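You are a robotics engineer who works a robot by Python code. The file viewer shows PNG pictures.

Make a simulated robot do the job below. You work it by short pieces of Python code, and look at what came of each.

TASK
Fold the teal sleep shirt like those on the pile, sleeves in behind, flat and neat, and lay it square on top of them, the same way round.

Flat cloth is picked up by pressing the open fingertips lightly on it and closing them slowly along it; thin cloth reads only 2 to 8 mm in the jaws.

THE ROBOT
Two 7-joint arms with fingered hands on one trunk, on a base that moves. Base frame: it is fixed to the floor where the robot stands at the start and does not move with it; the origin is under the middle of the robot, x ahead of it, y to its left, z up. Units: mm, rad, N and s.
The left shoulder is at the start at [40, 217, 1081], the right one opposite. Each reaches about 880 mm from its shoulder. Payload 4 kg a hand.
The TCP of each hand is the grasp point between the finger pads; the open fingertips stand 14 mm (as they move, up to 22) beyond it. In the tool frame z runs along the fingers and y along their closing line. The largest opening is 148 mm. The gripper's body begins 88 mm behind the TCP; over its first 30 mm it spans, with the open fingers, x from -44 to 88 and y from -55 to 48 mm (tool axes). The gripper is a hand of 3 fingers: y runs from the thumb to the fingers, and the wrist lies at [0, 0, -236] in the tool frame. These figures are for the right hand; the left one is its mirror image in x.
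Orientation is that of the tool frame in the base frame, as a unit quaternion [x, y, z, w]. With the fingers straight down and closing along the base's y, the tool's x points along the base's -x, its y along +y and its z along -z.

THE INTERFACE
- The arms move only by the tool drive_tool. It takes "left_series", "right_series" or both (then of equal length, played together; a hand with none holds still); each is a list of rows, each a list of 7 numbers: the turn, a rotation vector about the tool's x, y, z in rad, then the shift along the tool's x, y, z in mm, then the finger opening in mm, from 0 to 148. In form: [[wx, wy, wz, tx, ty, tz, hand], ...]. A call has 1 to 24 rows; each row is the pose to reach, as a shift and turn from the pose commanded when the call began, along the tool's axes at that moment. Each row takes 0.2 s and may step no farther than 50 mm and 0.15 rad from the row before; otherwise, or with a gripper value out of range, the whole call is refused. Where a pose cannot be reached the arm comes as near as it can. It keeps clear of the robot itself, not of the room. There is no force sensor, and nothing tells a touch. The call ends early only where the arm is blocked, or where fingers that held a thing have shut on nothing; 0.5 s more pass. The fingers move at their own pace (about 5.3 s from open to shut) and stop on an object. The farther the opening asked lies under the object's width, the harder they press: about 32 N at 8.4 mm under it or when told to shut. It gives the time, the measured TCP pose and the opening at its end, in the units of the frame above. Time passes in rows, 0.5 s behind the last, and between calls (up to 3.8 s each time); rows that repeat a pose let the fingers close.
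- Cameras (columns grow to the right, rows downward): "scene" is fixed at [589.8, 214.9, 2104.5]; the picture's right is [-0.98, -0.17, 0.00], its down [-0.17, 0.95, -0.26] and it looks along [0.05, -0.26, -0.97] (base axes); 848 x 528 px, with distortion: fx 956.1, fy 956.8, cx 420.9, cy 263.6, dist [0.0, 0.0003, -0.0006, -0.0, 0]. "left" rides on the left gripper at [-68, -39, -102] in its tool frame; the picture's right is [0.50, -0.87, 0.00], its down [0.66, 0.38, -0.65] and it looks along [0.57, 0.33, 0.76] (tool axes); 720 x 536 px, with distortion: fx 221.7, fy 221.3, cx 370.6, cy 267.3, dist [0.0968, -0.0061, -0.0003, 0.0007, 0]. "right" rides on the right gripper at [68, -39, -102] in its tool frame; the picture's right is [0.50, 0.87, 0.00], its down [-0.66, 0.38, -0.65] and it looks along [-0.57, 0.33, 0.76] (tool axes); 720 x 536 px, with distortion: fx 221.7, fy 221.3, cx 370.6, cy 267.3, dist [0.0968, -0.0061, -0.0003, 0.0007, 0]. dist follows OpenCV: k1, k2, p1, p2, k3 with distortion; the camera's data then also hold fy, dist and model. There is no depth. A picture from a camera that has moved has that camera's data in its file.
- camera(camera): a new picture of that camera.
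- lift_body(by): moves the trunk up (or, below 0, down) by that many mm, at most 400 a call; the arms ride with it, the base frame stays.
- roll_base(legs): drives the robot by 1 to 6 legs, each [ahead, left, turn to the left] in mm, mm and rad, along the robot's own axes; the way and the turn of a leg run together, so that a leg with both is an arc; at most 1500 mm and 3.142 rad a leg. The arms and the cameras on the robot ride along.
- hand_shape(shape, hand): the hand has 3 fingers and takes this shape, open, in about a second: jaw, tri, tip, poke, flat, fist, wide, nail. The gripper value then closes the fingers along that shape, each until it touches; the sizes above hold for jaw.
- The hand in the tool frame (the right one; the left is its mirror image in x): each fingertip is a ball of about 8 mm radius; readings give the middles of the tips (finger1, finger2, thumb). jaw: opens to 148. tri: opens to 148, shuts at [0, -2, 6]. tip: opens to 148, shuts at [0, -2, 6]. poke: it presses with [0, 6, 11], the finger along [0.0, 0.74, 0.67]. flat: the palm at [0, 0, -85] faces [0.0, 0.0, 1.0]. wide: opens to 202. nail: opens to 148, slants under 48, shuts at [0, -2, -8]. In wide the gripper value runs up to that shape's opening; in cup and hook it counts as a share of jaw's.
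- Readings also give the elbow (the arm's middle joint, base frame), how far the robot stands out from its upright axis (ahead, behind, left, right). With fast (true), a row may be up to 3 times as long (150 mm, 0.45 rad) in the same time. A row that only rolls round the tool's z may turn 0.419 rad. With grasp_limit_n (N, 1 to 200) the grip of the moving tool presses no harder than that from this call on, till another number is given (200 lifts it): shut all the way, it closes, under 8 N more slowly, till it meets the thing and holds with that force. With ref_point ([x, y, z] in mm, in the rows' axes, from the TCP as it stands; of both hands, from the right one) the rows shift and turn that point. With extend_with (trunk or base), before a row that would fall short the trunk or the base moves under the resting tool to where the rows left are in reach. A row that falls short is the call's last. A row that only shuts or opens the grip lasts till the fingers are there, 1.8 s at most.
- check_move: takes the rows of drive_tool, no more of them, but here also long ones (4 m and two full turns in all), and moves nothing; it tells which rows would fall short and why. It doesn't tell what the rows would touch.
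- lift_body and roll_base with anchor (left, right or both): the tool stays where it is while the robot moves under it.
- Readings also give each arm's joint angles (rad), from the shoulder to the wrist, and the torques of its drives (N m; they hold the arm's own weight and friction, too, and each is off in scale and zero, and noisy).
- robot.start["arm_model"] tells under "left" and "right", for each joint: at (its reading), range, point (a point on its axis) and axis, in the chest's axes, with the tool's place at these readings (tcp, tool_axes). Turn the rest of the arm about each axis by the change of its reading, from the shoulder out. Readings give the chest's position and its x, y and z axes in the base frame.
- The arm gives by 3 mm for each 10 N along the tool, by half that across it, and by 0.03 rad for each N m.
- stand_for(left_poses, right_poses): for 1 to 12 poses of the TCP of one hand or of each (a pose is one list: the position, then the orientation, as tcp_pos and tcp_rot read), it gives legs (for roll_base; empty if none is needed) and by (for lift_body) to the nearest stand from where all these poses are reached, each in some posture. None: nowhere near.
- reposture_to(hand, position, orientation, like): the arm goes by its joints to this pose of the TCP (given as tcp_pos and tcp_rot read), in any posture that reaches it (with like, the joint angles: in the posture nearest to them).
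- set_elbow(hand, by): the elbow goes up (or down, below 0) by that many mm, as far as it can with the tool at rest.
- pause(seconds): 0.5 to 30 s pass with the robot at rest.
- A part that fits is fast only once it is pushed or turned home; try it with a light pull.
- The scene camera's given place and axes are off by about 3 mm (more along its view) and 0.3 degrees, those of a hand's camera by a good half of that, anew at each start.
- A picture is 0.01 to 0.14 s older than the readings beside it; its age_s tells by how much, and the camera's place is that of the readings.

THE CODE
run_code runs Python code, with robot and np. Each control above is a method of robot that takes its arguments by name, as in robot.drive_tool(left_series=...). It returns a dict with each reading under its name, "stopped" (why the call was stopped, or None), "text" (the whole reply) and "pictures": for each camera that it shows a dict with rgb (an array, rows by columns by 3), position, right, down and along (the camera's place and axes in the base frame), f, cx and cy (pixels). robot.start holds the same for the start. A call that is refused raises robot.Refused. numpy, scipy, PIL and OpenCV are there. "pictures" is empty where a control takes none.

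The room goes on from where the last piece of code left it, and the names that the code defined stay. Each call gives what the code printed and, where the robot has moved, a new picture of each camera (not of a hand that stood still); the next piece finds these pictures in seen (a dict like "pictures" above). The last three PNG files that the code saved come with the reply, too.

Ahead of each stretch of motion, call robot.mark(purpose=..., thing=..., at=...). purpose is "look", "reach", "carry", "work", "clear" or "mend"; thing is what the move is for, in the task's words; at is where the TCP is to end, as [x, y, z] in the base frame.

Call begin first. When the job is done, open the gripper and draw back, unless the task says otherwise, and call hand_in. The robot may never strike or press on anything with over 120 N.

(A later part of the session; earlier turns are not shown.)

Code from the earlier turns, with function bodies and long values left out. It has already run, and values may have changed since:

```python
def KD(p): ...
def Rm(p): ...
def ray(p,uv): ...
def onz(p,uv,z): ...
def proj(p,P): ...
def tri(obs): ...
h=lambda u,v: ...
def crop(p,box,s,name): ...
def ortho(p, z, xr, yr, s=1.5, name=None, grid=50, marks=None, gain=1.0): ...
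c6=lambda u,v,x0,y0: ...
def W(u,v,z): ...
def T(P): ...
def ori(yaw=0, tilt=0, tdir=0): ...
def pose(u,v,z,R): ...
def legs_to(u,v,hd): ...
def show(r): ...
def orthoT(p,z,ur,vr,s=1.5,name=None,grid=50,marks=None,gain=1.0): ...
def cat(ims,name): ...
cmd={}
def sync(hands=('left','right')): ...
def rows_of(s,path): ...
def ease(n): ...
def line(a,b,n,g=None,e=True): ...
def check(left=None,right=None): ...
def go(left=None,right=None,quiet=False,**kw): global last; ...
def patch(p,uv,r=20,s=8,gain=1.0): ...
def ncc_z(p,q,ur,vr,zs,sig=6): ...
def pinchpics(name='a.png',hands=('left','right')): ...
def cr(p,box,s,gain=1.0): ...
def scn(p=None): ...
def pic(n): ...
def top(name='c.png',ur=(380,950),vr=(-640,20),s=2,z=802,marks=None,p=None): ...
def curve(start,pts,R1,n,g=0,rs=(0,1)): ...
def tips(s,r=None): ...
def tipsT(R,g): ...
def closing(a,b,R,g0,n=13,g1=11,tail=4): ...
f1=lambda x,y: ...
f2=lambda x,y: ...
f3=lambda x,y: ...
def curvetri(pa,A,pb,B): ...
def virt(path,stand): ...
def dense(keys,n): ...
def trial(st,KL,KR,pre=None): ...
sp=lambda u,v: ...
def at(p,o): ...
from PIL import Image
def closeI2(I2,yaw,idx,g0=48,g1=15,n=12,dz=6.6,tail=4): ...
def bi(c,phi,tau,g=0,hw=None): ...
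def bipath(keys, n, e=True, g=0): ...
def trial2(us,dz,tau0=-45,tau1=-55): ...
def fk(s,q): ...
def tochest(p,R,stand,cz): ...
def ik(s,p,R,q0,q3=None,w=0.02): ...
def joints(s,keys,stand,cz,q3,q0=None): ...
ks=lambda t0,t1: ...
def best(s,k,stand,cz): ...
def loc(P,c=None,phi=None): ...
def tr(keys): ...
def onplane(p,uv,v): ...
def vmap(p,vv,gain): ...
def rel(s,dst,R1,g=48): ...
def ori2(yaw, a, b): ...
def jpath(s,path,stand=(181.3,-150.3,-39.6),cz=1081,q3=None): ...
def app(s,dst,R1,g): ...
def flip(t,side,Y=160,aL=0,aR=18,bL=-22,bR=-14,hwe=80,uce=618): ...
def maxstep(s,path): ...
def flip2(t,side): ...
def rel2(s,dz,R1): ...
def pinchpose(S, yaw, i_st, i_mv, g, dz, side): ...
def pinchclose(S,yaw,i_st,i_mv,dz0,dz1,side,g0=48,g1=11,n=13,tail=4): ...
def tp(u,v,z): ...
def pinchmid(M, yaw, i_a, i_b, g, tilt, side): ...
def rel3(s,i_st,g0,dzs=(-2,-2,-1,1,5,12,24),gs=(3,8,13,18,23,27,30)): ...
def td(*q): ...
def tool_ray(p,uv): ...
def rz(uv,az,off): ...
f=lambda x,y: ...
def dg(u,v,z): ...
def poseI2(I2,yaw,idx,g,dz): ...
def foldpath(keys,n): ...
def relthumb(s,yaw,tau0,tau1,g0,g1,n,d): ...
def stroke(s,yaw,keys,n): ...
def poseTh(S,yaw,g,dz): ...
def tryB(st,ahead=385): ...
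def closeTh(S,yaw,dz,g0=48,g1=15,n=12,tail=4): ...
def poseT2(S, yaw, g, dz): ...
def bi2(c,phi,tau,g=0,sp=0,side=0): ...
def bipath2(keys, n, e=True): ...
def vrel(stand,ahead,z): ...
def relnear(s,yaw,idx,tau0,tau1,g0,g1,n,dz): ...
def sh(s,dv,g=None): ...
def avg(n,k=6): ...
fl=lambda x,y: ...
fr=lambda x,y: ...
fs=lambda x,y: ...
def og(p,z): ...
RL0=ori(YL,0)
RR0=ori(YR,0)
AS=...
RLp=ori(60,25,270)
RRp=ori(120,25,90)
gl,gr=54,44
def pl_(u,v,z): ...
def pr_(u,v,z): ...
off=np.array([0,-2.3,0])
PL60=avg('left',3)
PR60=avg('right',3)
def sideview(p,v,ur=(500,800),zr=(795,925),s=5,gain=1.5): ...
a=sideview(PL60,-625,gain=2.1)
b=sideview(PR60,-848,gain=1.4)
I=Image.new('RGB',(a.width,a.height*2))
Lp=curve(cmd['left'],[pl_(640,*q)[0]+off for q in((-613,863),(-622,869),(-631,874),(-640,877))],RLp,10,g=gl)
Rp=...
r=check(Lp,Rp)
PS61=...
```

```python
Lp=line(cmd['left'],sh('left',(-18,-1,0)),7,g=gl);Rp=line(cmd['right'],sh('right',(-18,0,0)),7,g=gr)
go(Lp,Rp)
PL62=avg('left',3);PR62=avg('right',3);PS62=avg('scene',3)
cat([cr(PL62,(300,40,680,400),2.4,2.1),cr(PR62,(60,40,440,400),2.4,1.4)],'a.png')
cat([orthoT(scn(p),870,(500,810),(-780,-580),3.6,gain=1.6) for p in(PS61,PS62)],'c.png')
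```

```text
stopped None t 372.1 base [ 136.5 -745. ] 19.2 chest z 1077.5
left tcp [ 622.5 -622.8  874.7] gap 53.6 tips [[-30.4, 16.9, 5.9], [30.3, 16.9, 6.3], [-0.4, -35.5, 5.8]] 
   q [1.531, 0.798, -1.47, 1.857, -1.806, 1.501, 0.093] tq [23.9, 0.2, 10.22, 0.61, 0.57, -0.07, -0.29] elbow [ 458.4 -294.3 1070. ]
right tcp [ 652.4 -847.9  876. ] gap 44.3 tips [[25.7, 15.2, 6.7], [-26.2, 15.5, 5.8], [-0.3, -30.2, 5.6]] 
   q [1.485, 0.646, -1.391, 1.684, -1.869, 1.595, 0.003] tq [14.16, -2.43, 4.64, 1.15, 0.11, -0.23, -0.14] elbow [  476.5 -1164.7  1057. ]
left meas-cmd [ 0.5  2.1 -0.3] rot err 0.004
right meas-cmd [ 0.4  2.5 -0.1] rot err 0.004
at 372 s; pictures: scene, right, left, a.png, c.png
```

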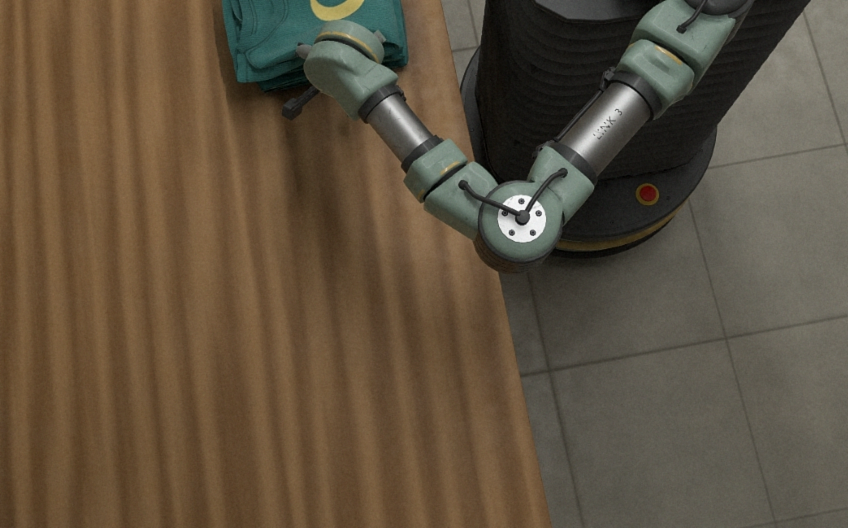

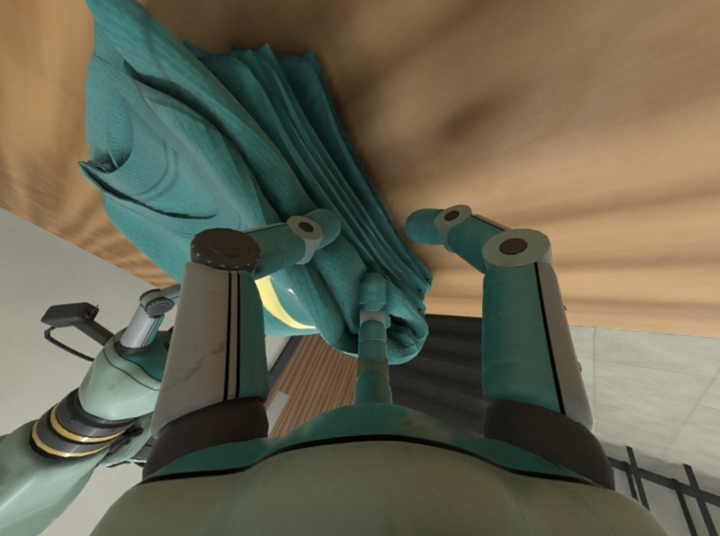

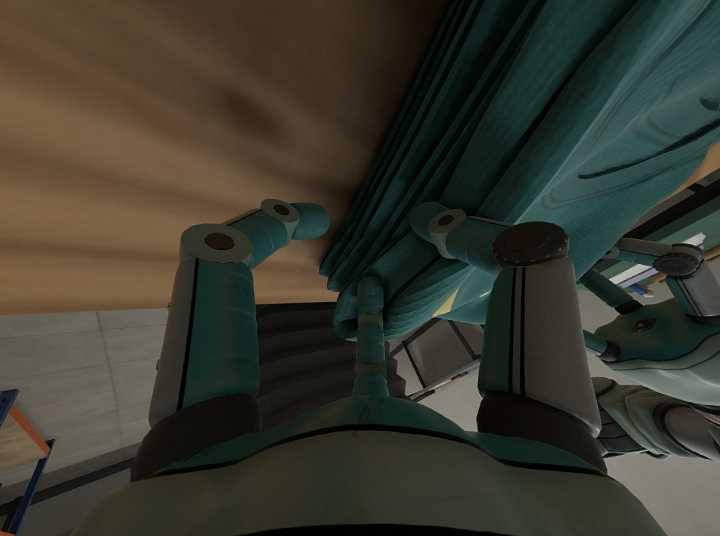

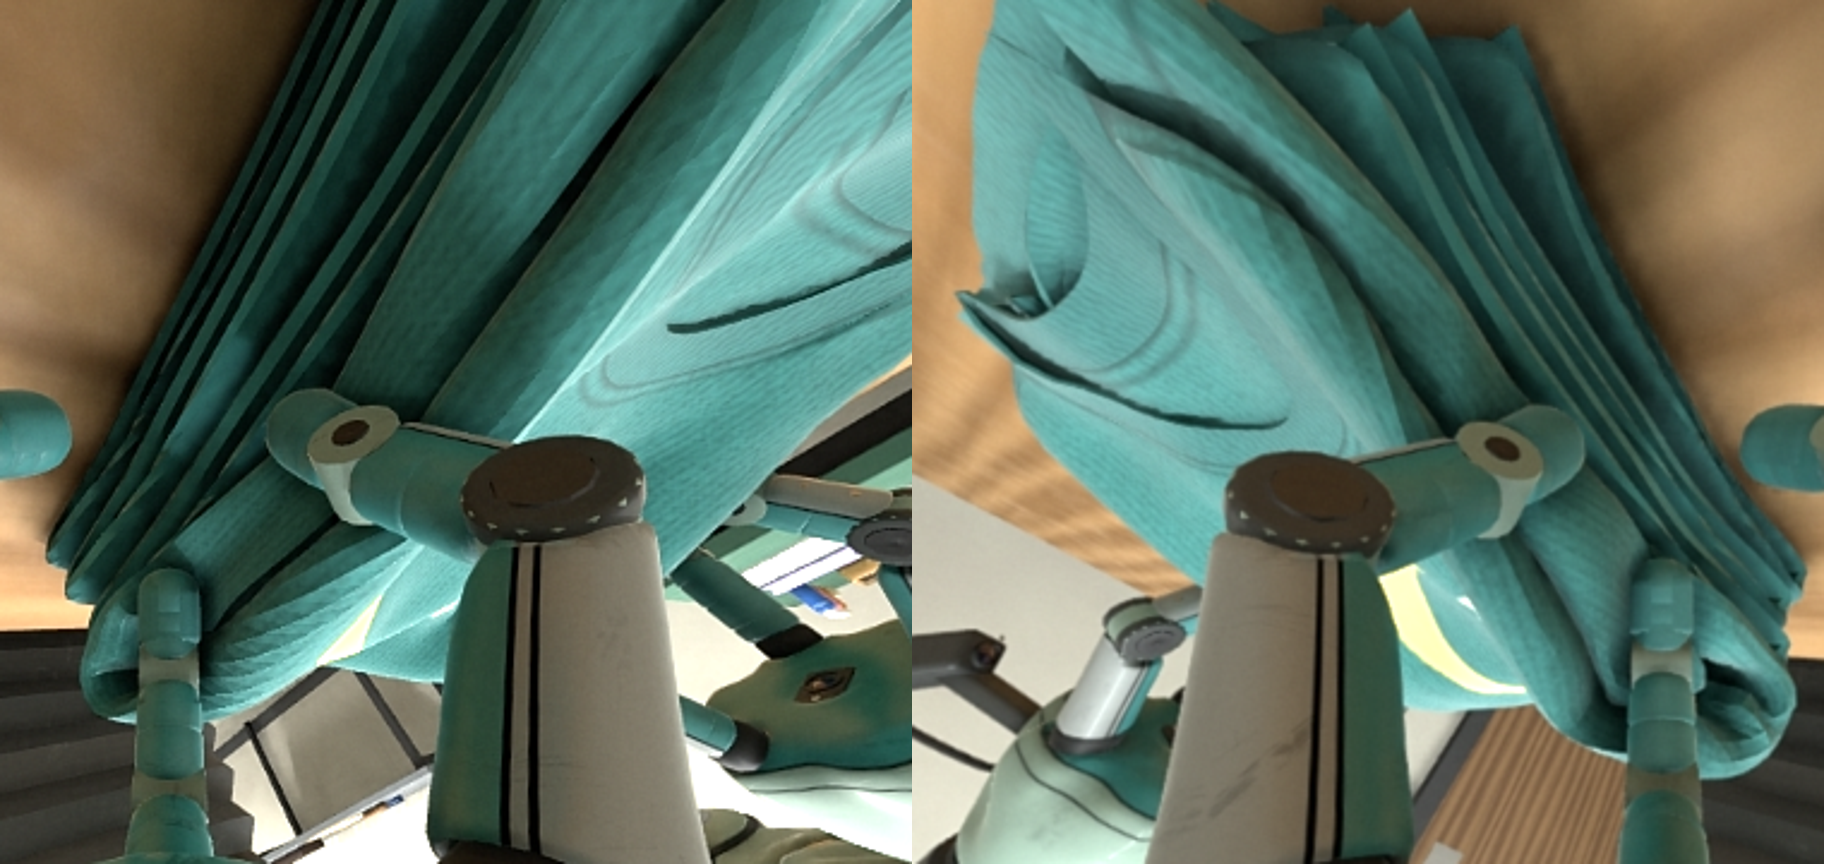

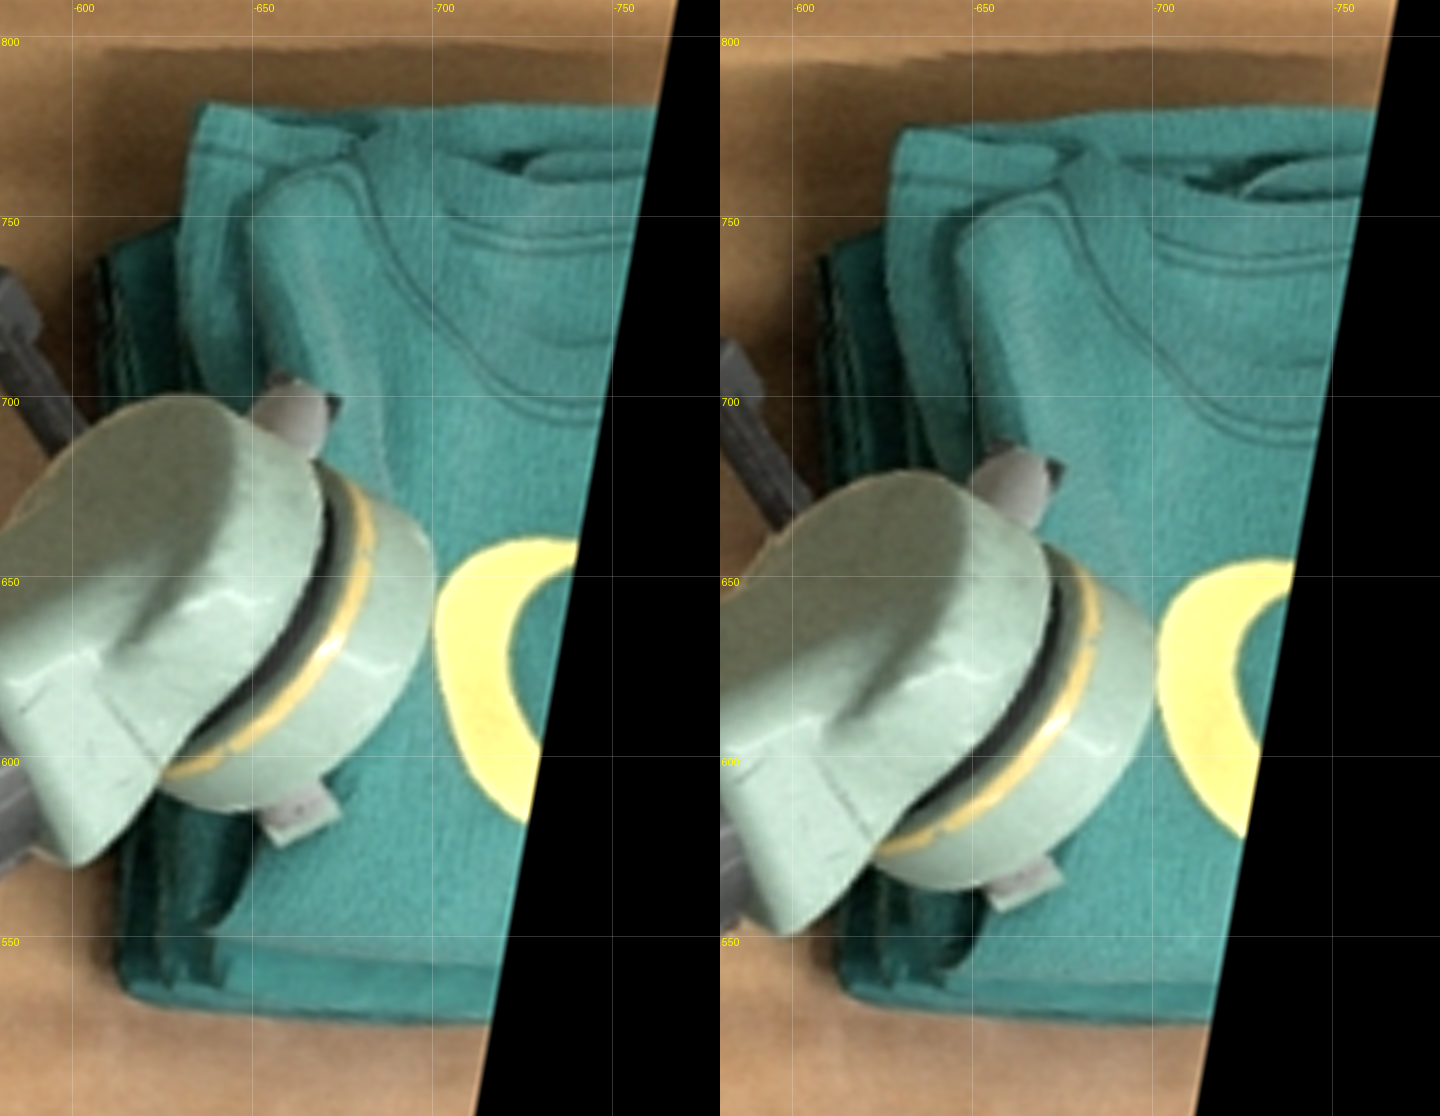

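```python
Lp=line(cmd['left'],sh('left',(-9,0,0)),4,g=gl);Rp=line(cmd['right'],sh('right',(-9,0,0)),4,g=gr)
Lp+=curve(Lp[-1],[Lp[-1][0]+[0,16,2],Lp[-1][0]+[4,38,12]],RLp,7,g=gl);Rp+=curve(Rp[-1],[Rp[-1][0]+[0,-16,2],Rp[-1][0]+[-4,-40,12]],RRp,7,g=gr)
go(Lp,Rp)
PL63=avg('left',3);PR63=avg('right',3);PS63=avg('scene',3)
cat([orthoT(scn(p),870,(500,810),(-780,-580),3.6,gain=1.6) for p in(PS62,PS63)],'c.png')
a=sideview(PL63,-632,gain=2.1);b=sideview(PR63,-840,gain=1.4)
I=Image.new('RGB',(a.width,a.height*2));I.paste(a,(0,0));I.paste(b,(0,a.height));I.save('a.png')
print(T(PL63['position']),T(PR63['position']))
```

```text
stopped None t 374.6 base [ 136.5 -745. ] 19.2 chest z 1077.5
left tcp [ 617.1 -585.4  886.6] gap 53.6 tips [[-30.4, 16.9, 5.9], [30.3, 16.9, 6.3], [-0.4, -35.5, 5.8]] 
   q [1.553, 0.888, -1.464, 1.866, -1.772, 1.543, 0.0] tq [22.79, 0.16, 9.81, -0.26, 0.47, -0.07, -0.31] elbow [ 436.4 -270.2 1077. ]
right tcp [ 639.4 -887.9  888.4] gap 44.3 tips [[25.7, 15.2, 6.7], [-26.2, 15.5, 5.8], [-0.3, -30.2, 5.6]] 
   q [1.504, 0.75, -1.382, 1.74, -1.838, 1.627, -0.052] tq [14.01, -2.09, 4.83, 1.08, 0.03, -0.19, -0.12] elbow [  453.4 -1195.6  1065. ]
left meas-cmd [ 0.1  1.5 -0.4] rot err 0.004
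right meas-cmd [0.4 2.6 0.3] rot err 0.004
[ 684.9 -506.4  962.5] [ 706.4 -966.8  964.9]
at 375 s; pictures: scene, right, left, c.png, a.png
```

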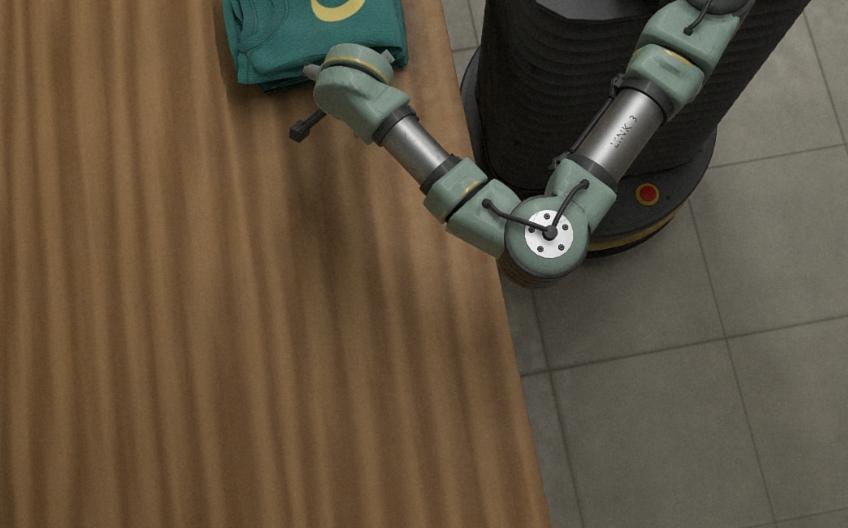

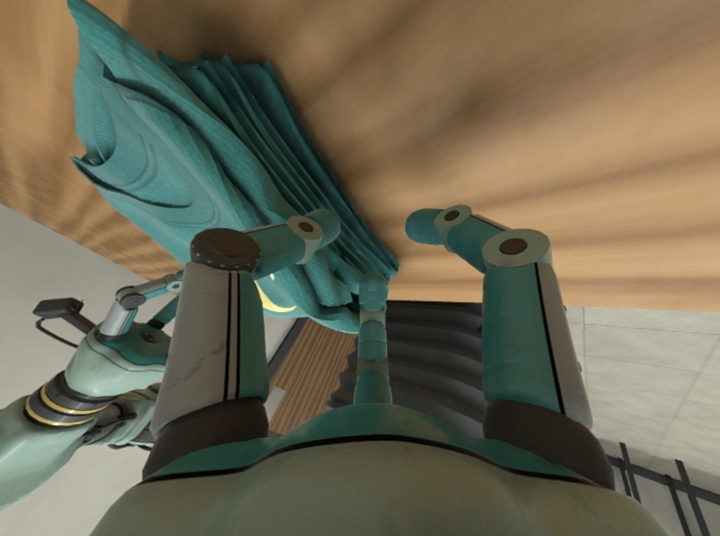

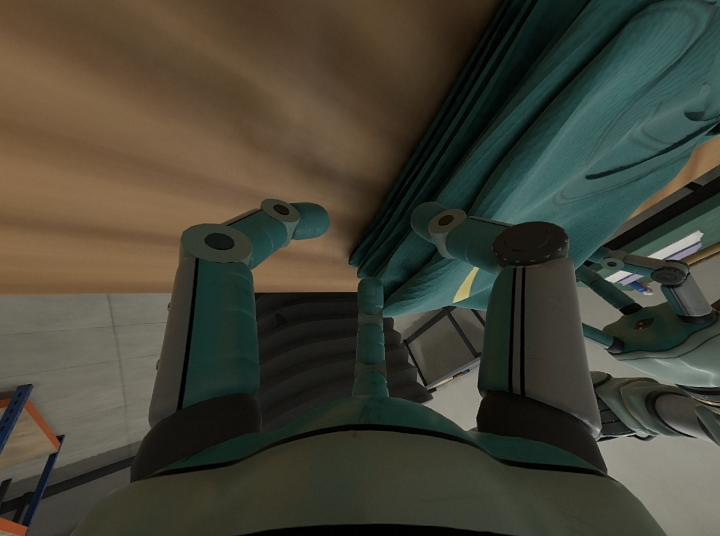

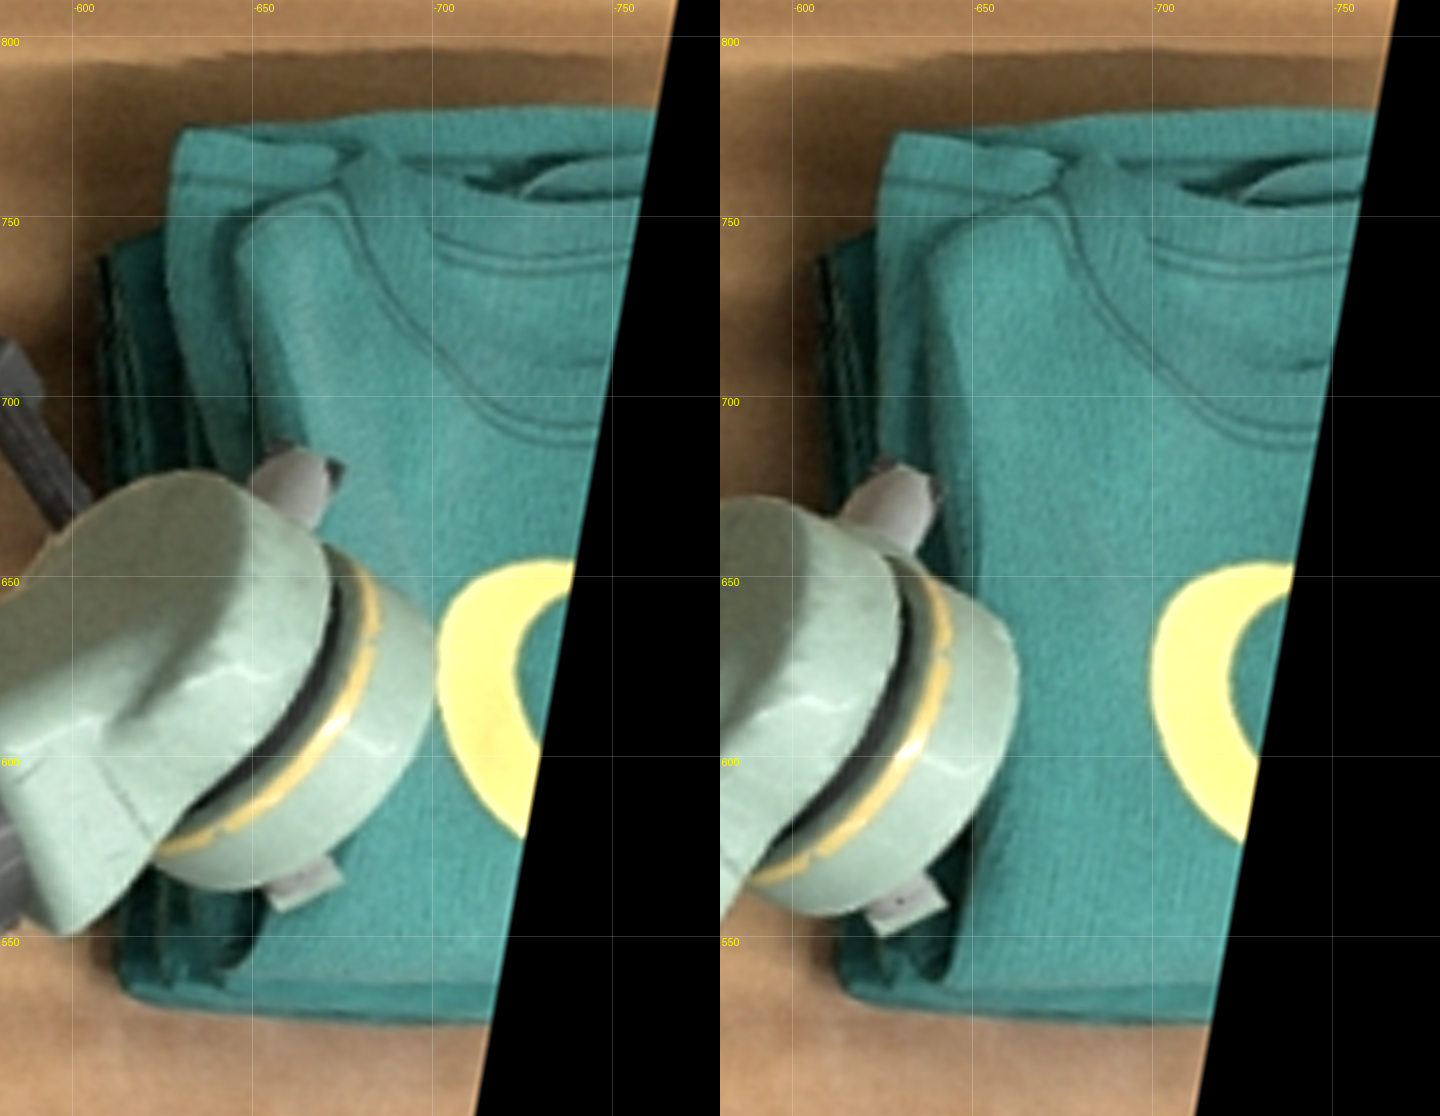

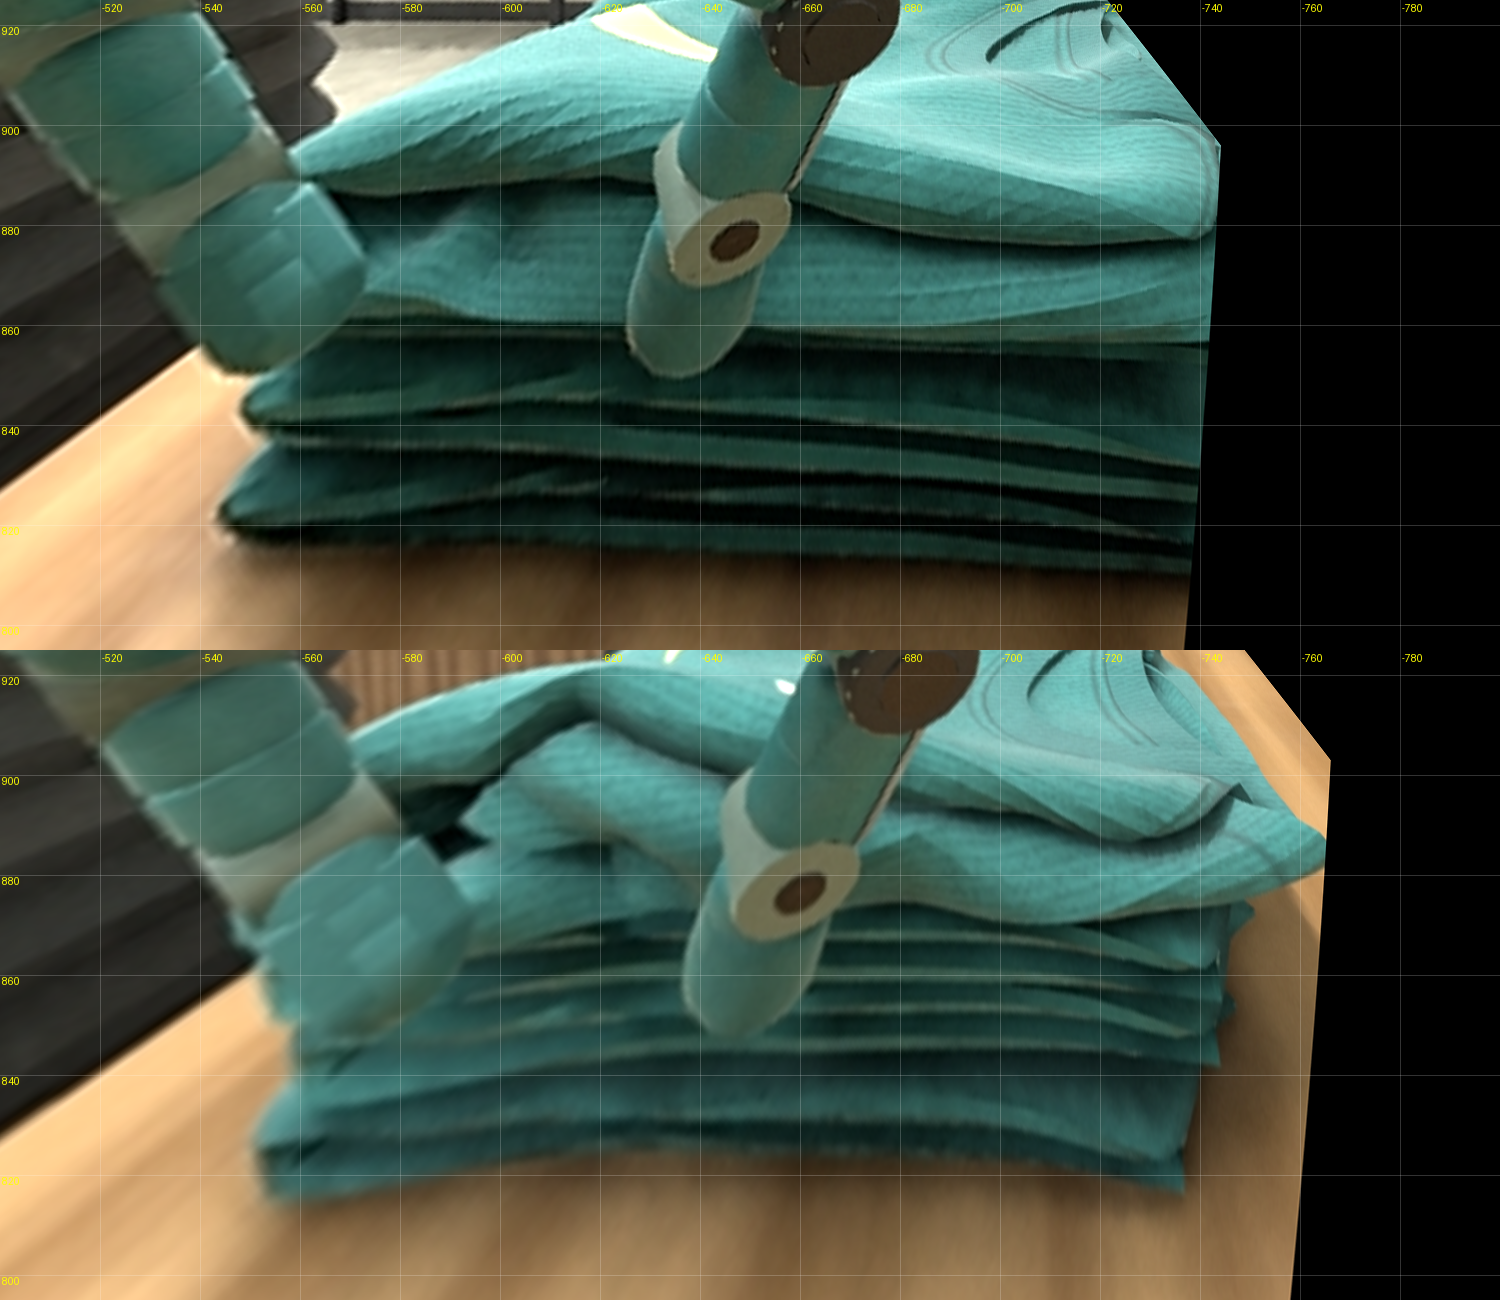

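```python
Lp=curve(cmd['left'],[(630,-600,950),(650,-650,1010)],RL0,10,g=60);Rp=curve(cmd['right'],[(645,-875,950),(650,-826,1010)],RR0,10,g=60)
r=check(Lp,Rp)
if 'every row' in r['text']:
    robot.mark(purpose='look',thing='folded teal sleep shirt on the pile',at=list(map(float,W(650,-650,1010))))
    go(Lp,Rp)
    BL=avg('left',4);BR=avg('right',4);BS=avg('scene',3)
    cat([cr(BL,(280,0,640,330),2.5,1.9),cr(BR,(100,0,460,330),2.5,1.3)],'a.png')
    cat([orthoT(BL,880,(490,810),(-880,-590),3,grid=20,gain=1.7),orthoT(BR,880,(490,810),(-880,-590),3,grid=20,gain=1.2)],'b.png')
    top('c.png',ur=(470,810),vr=(-800,-560),s=3.4,z=870,p=BS)
    print(T(BL['position']),T(BR['position']))
```

```text
every row is in reach
left fingertips at the last pose, as now bent (base frame): [[824.0, -349.0, 1004.0], [812.0, -408.0, 1004.0], [869.0, -389.0, 1004.0]]
right fingertips at the last pose, as now bent (base frame): [[905.0, -575.0, 1004.0], [866.0, -541.0, 1004.0], [915.0, -524.0, 1004.0]]
stopped None t 377.1 base [ 136.5 -745. ] 19.2 chest z 1077.5
left tcp [ 650.  -648.3 1009.9] gap 59.8 tips [[-33.3, 18.5, 6.3], [32.7, 19.1, 5.0], [0.2, -38.8, 6.0]] 
   q [1.986, 0.426, -1.677, 1.529, -1.878, 2.026, -0.106] tq [26.17, -1.06, 8.48, -1.65, -0.01, 0.05, -0.23] elbow [ 496.9 -412.  1215. ]
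right tcp [ 649.9 -823.1 1010.5] gap 59.9 tips [[33.4, 18.8, 6.0], [-33.3, 19.2, 5.5], [0.2, -37.7, 5.7]] 
   q [1.95, 0.33, -1.62, 1.461, -1.927, 2.07, -0.079] tq [14.89, -3.16, 3.92, -0.89, -0.16, -0.13, -0.13] elbow [  499.6 -1059.1  1208. ]
left meas-cmd [-0.   1.7 -0.1] rot err 0.004
right meas-cmd [-0.1  2.9  0.5] rot err 0.002
[ 718.6 -610.3 1112. ] [ 716.2 -864.4 1112.9]
at 377 s; pictures: scene, right, left, a.png, b.png, c.png
```

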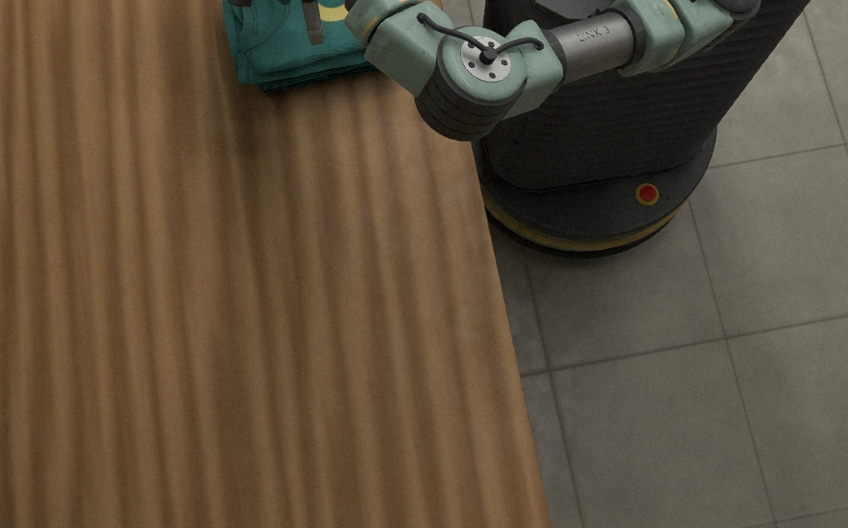

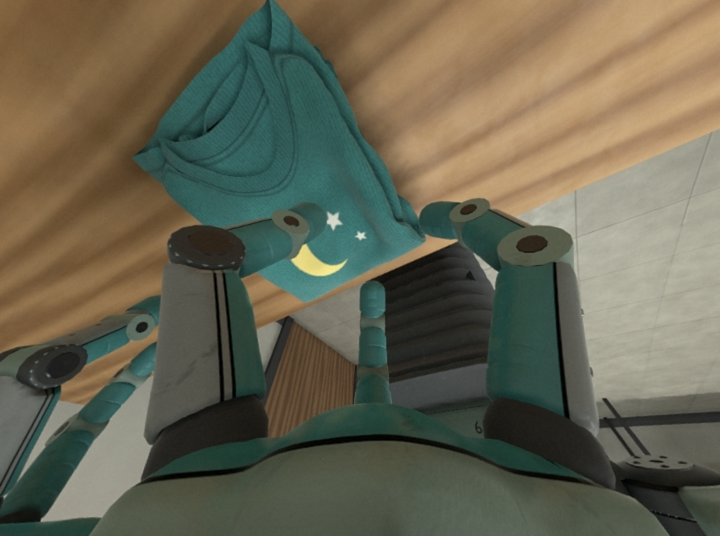

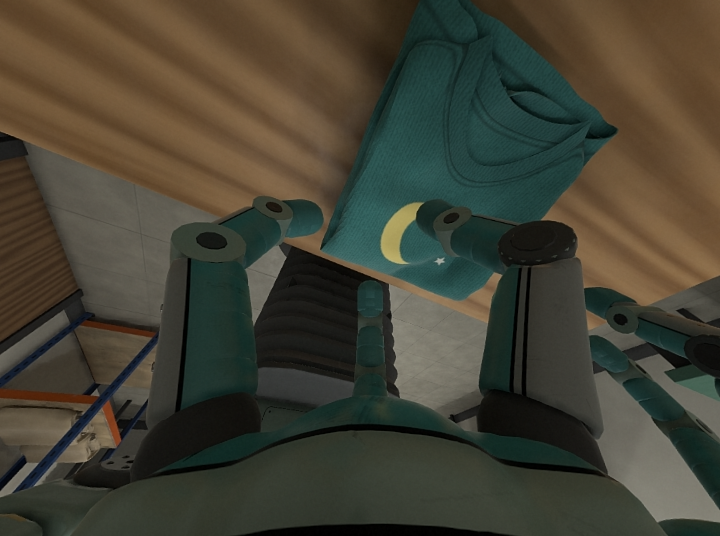

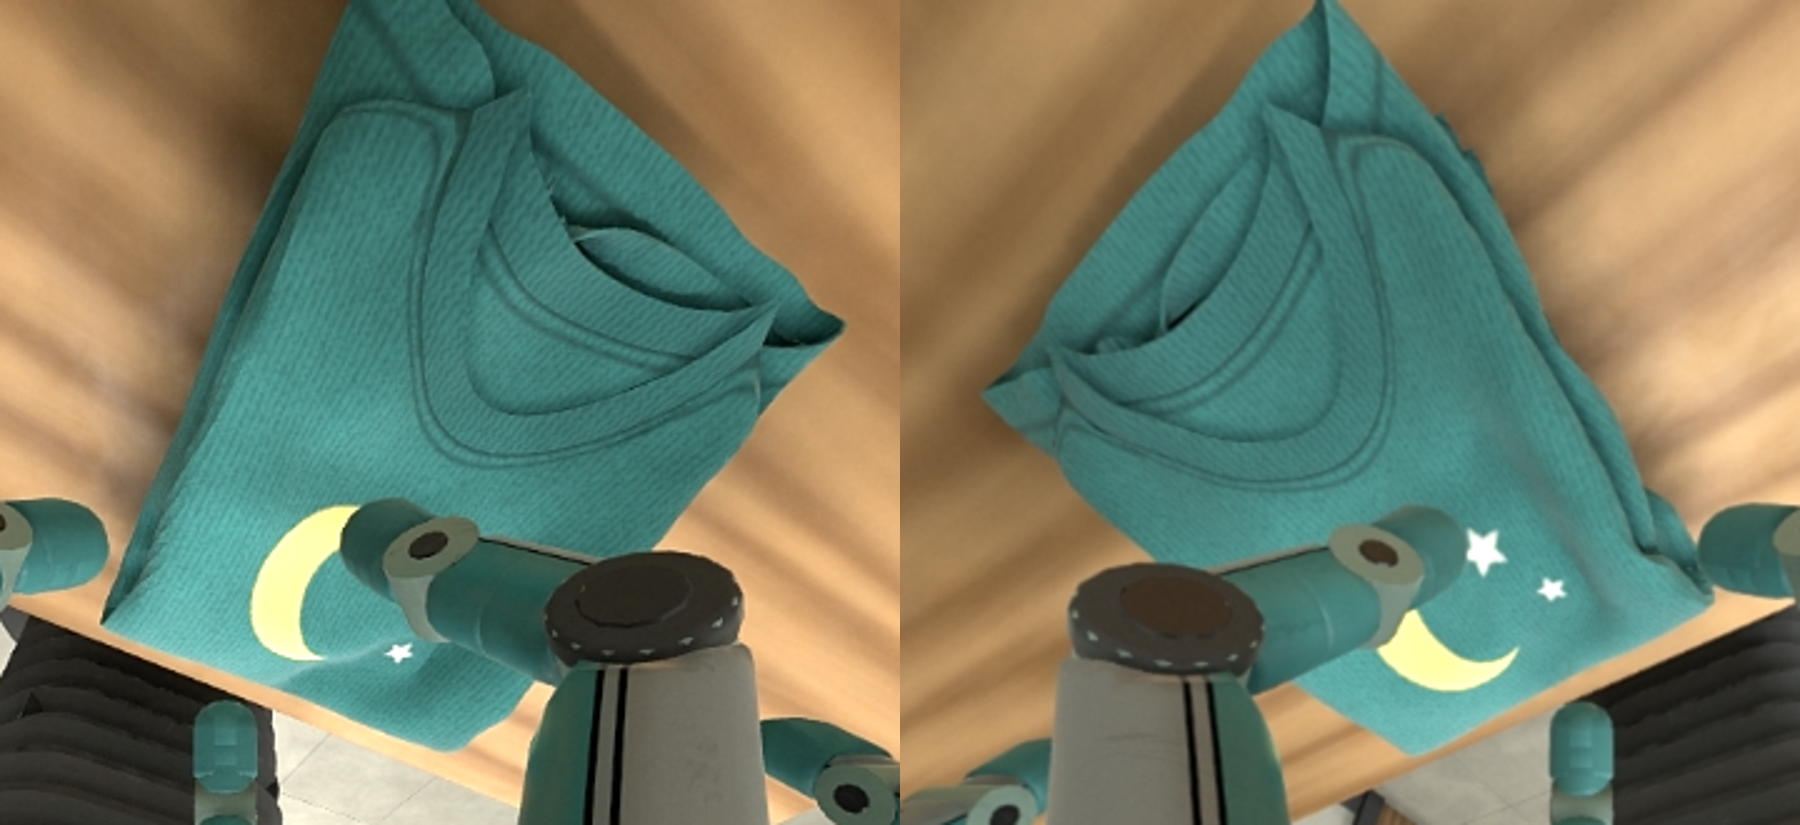

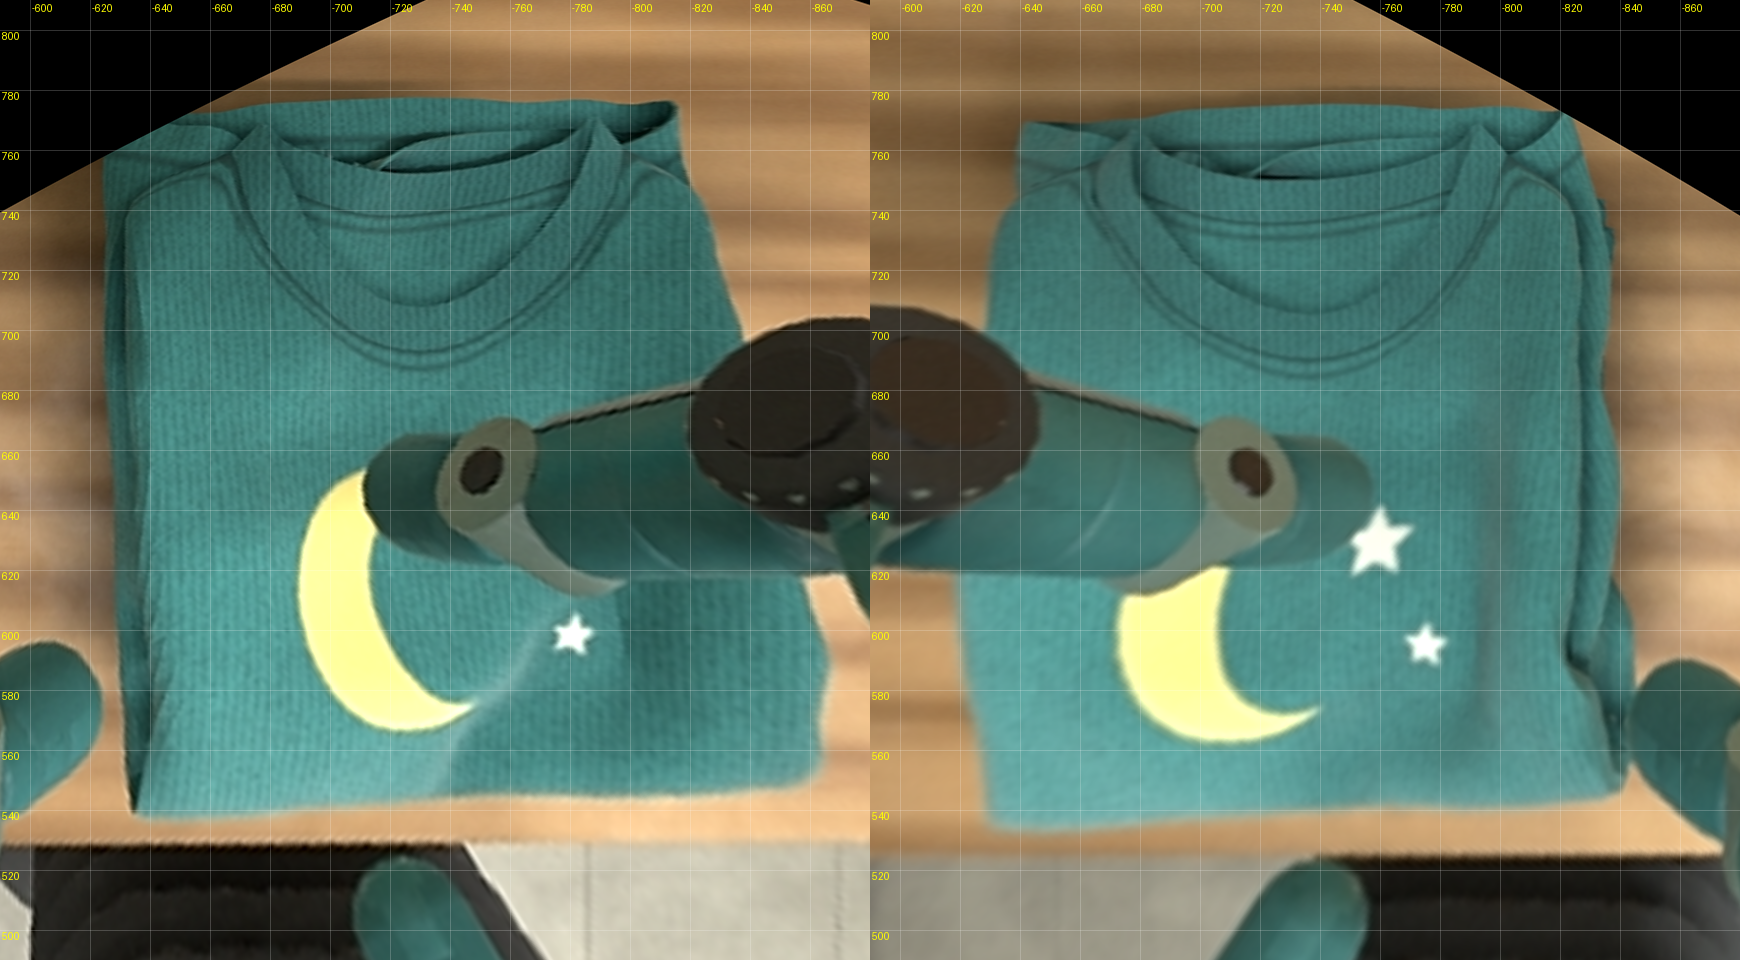

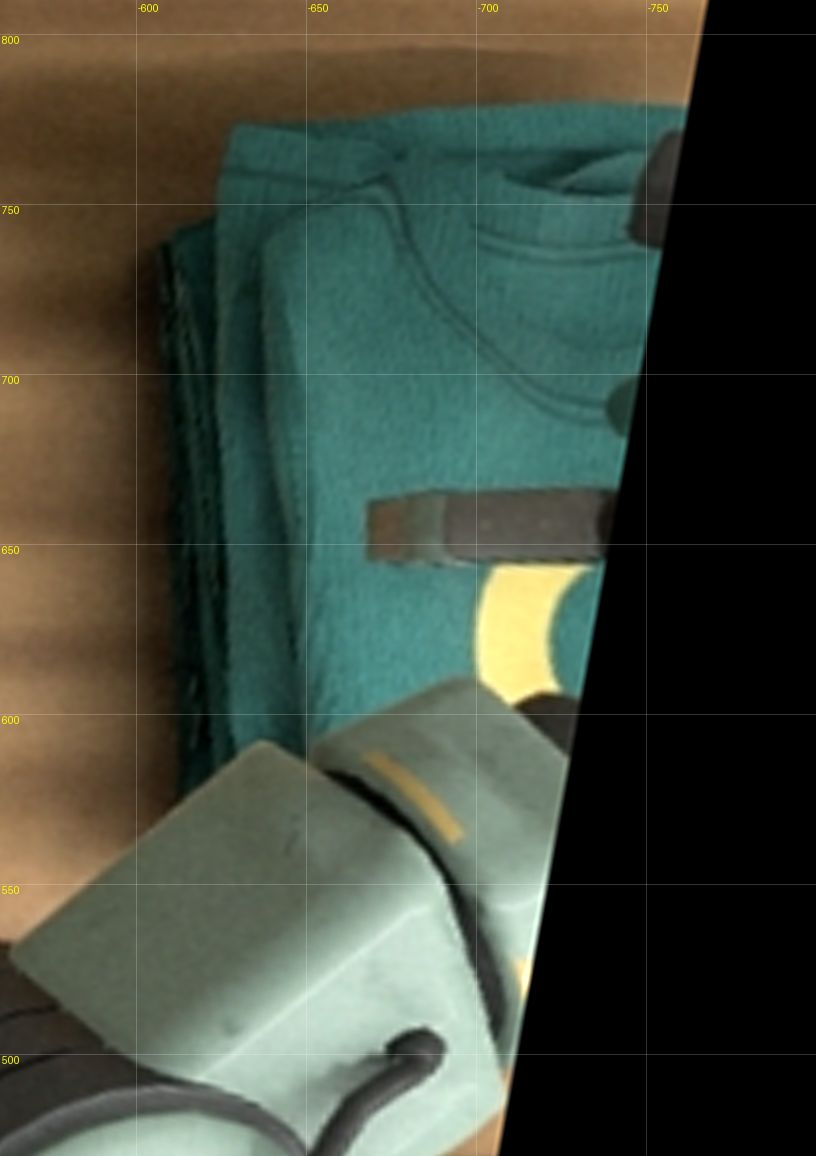

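```python
Rq=ori(120,0);gq=34;oq=tipsT(Rq,gq);mq=(oq[1]+oq[2])/2
def pq(u,v,z):return (np.array([u,v-2.3,z],float)-mq,Rq,gq)
Rp=curve(cmd['right'],[pq(606,-820,955)[0],pq(600,-823,927)[0]],Rq,7,g=gq)
Rp+=[pq(600,*q) for q in((-822,917),(-820,907),(-817,898),(-815,891),(-814,886),(-814,884),(-814,884))]
r=check(None,Rp)
if 'every row' in r['text']:
    robot.mark(purpose='work',thing='folded teal sleep shirt: pat it flat',at=list(map(float,W(*Rp[-1][0]))))
    go(None,Rp);print(tips('right').round(1))
    PR64=avg('right',3);PL64=avg('left',3)
    cat([cr(PL64,(300,100,640,340),2.6,1.9),cr(PR64,(200,60,540,400),2.6,1.4)],'a.png')
```

```text
every row is in reach
right fingertips at the last pose, as now bent (base frame): [[863.0, -603.0, 884.0], [812.0, -561.0, 884.0], [874.0, -538.0, 884.0]]
stopped None t 380.4 base [ 136.5 -745. ] 19.2 chest z 1078.5
left tcp [ 650.2 -648.  1009.7] gap 59.8 tips [[-33.3, 18.5, 6.3], [32.7, 19.1, 5.0], [0.2, -38.8, 6.0]] 
   q [1.984, 0.426, -1.677, 1.531, -1.88, 2.023, -0.105] tq [25.83, -1.05, 8.96, -2.0, 0.12, 0.0, -0.25] elbow [ 496.9 -412.  1215. ]
right tcp [ 600.6 -826.2  891.3] gap 32.8 tips [[22.5, 11.8, 5.9], [-21.1, 12.2, 5.9], [-0.1, -24.4, 5.6]] 
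   q [1.707, 0.426, -1.593, 1.815, -2.063, 1.909, 0.234] tq [13.11, -3.36, 3.66, 0.67, -0.11, -0.15, -0.07] elbow [  510.5 -1093.   1125. ]
left meas-cmd [ 0.2  2.  -0.3] rot err 0.004
right meas-cmd [0.6 2.6 1.3] rot err 0.004
[[ 601.5 -851.5  885.3]
 [ 579.5 -813.9  885.4]
 [ 621.7 -813.9  885.7]]
at 380 s; pictures: scene, right, a.png
```

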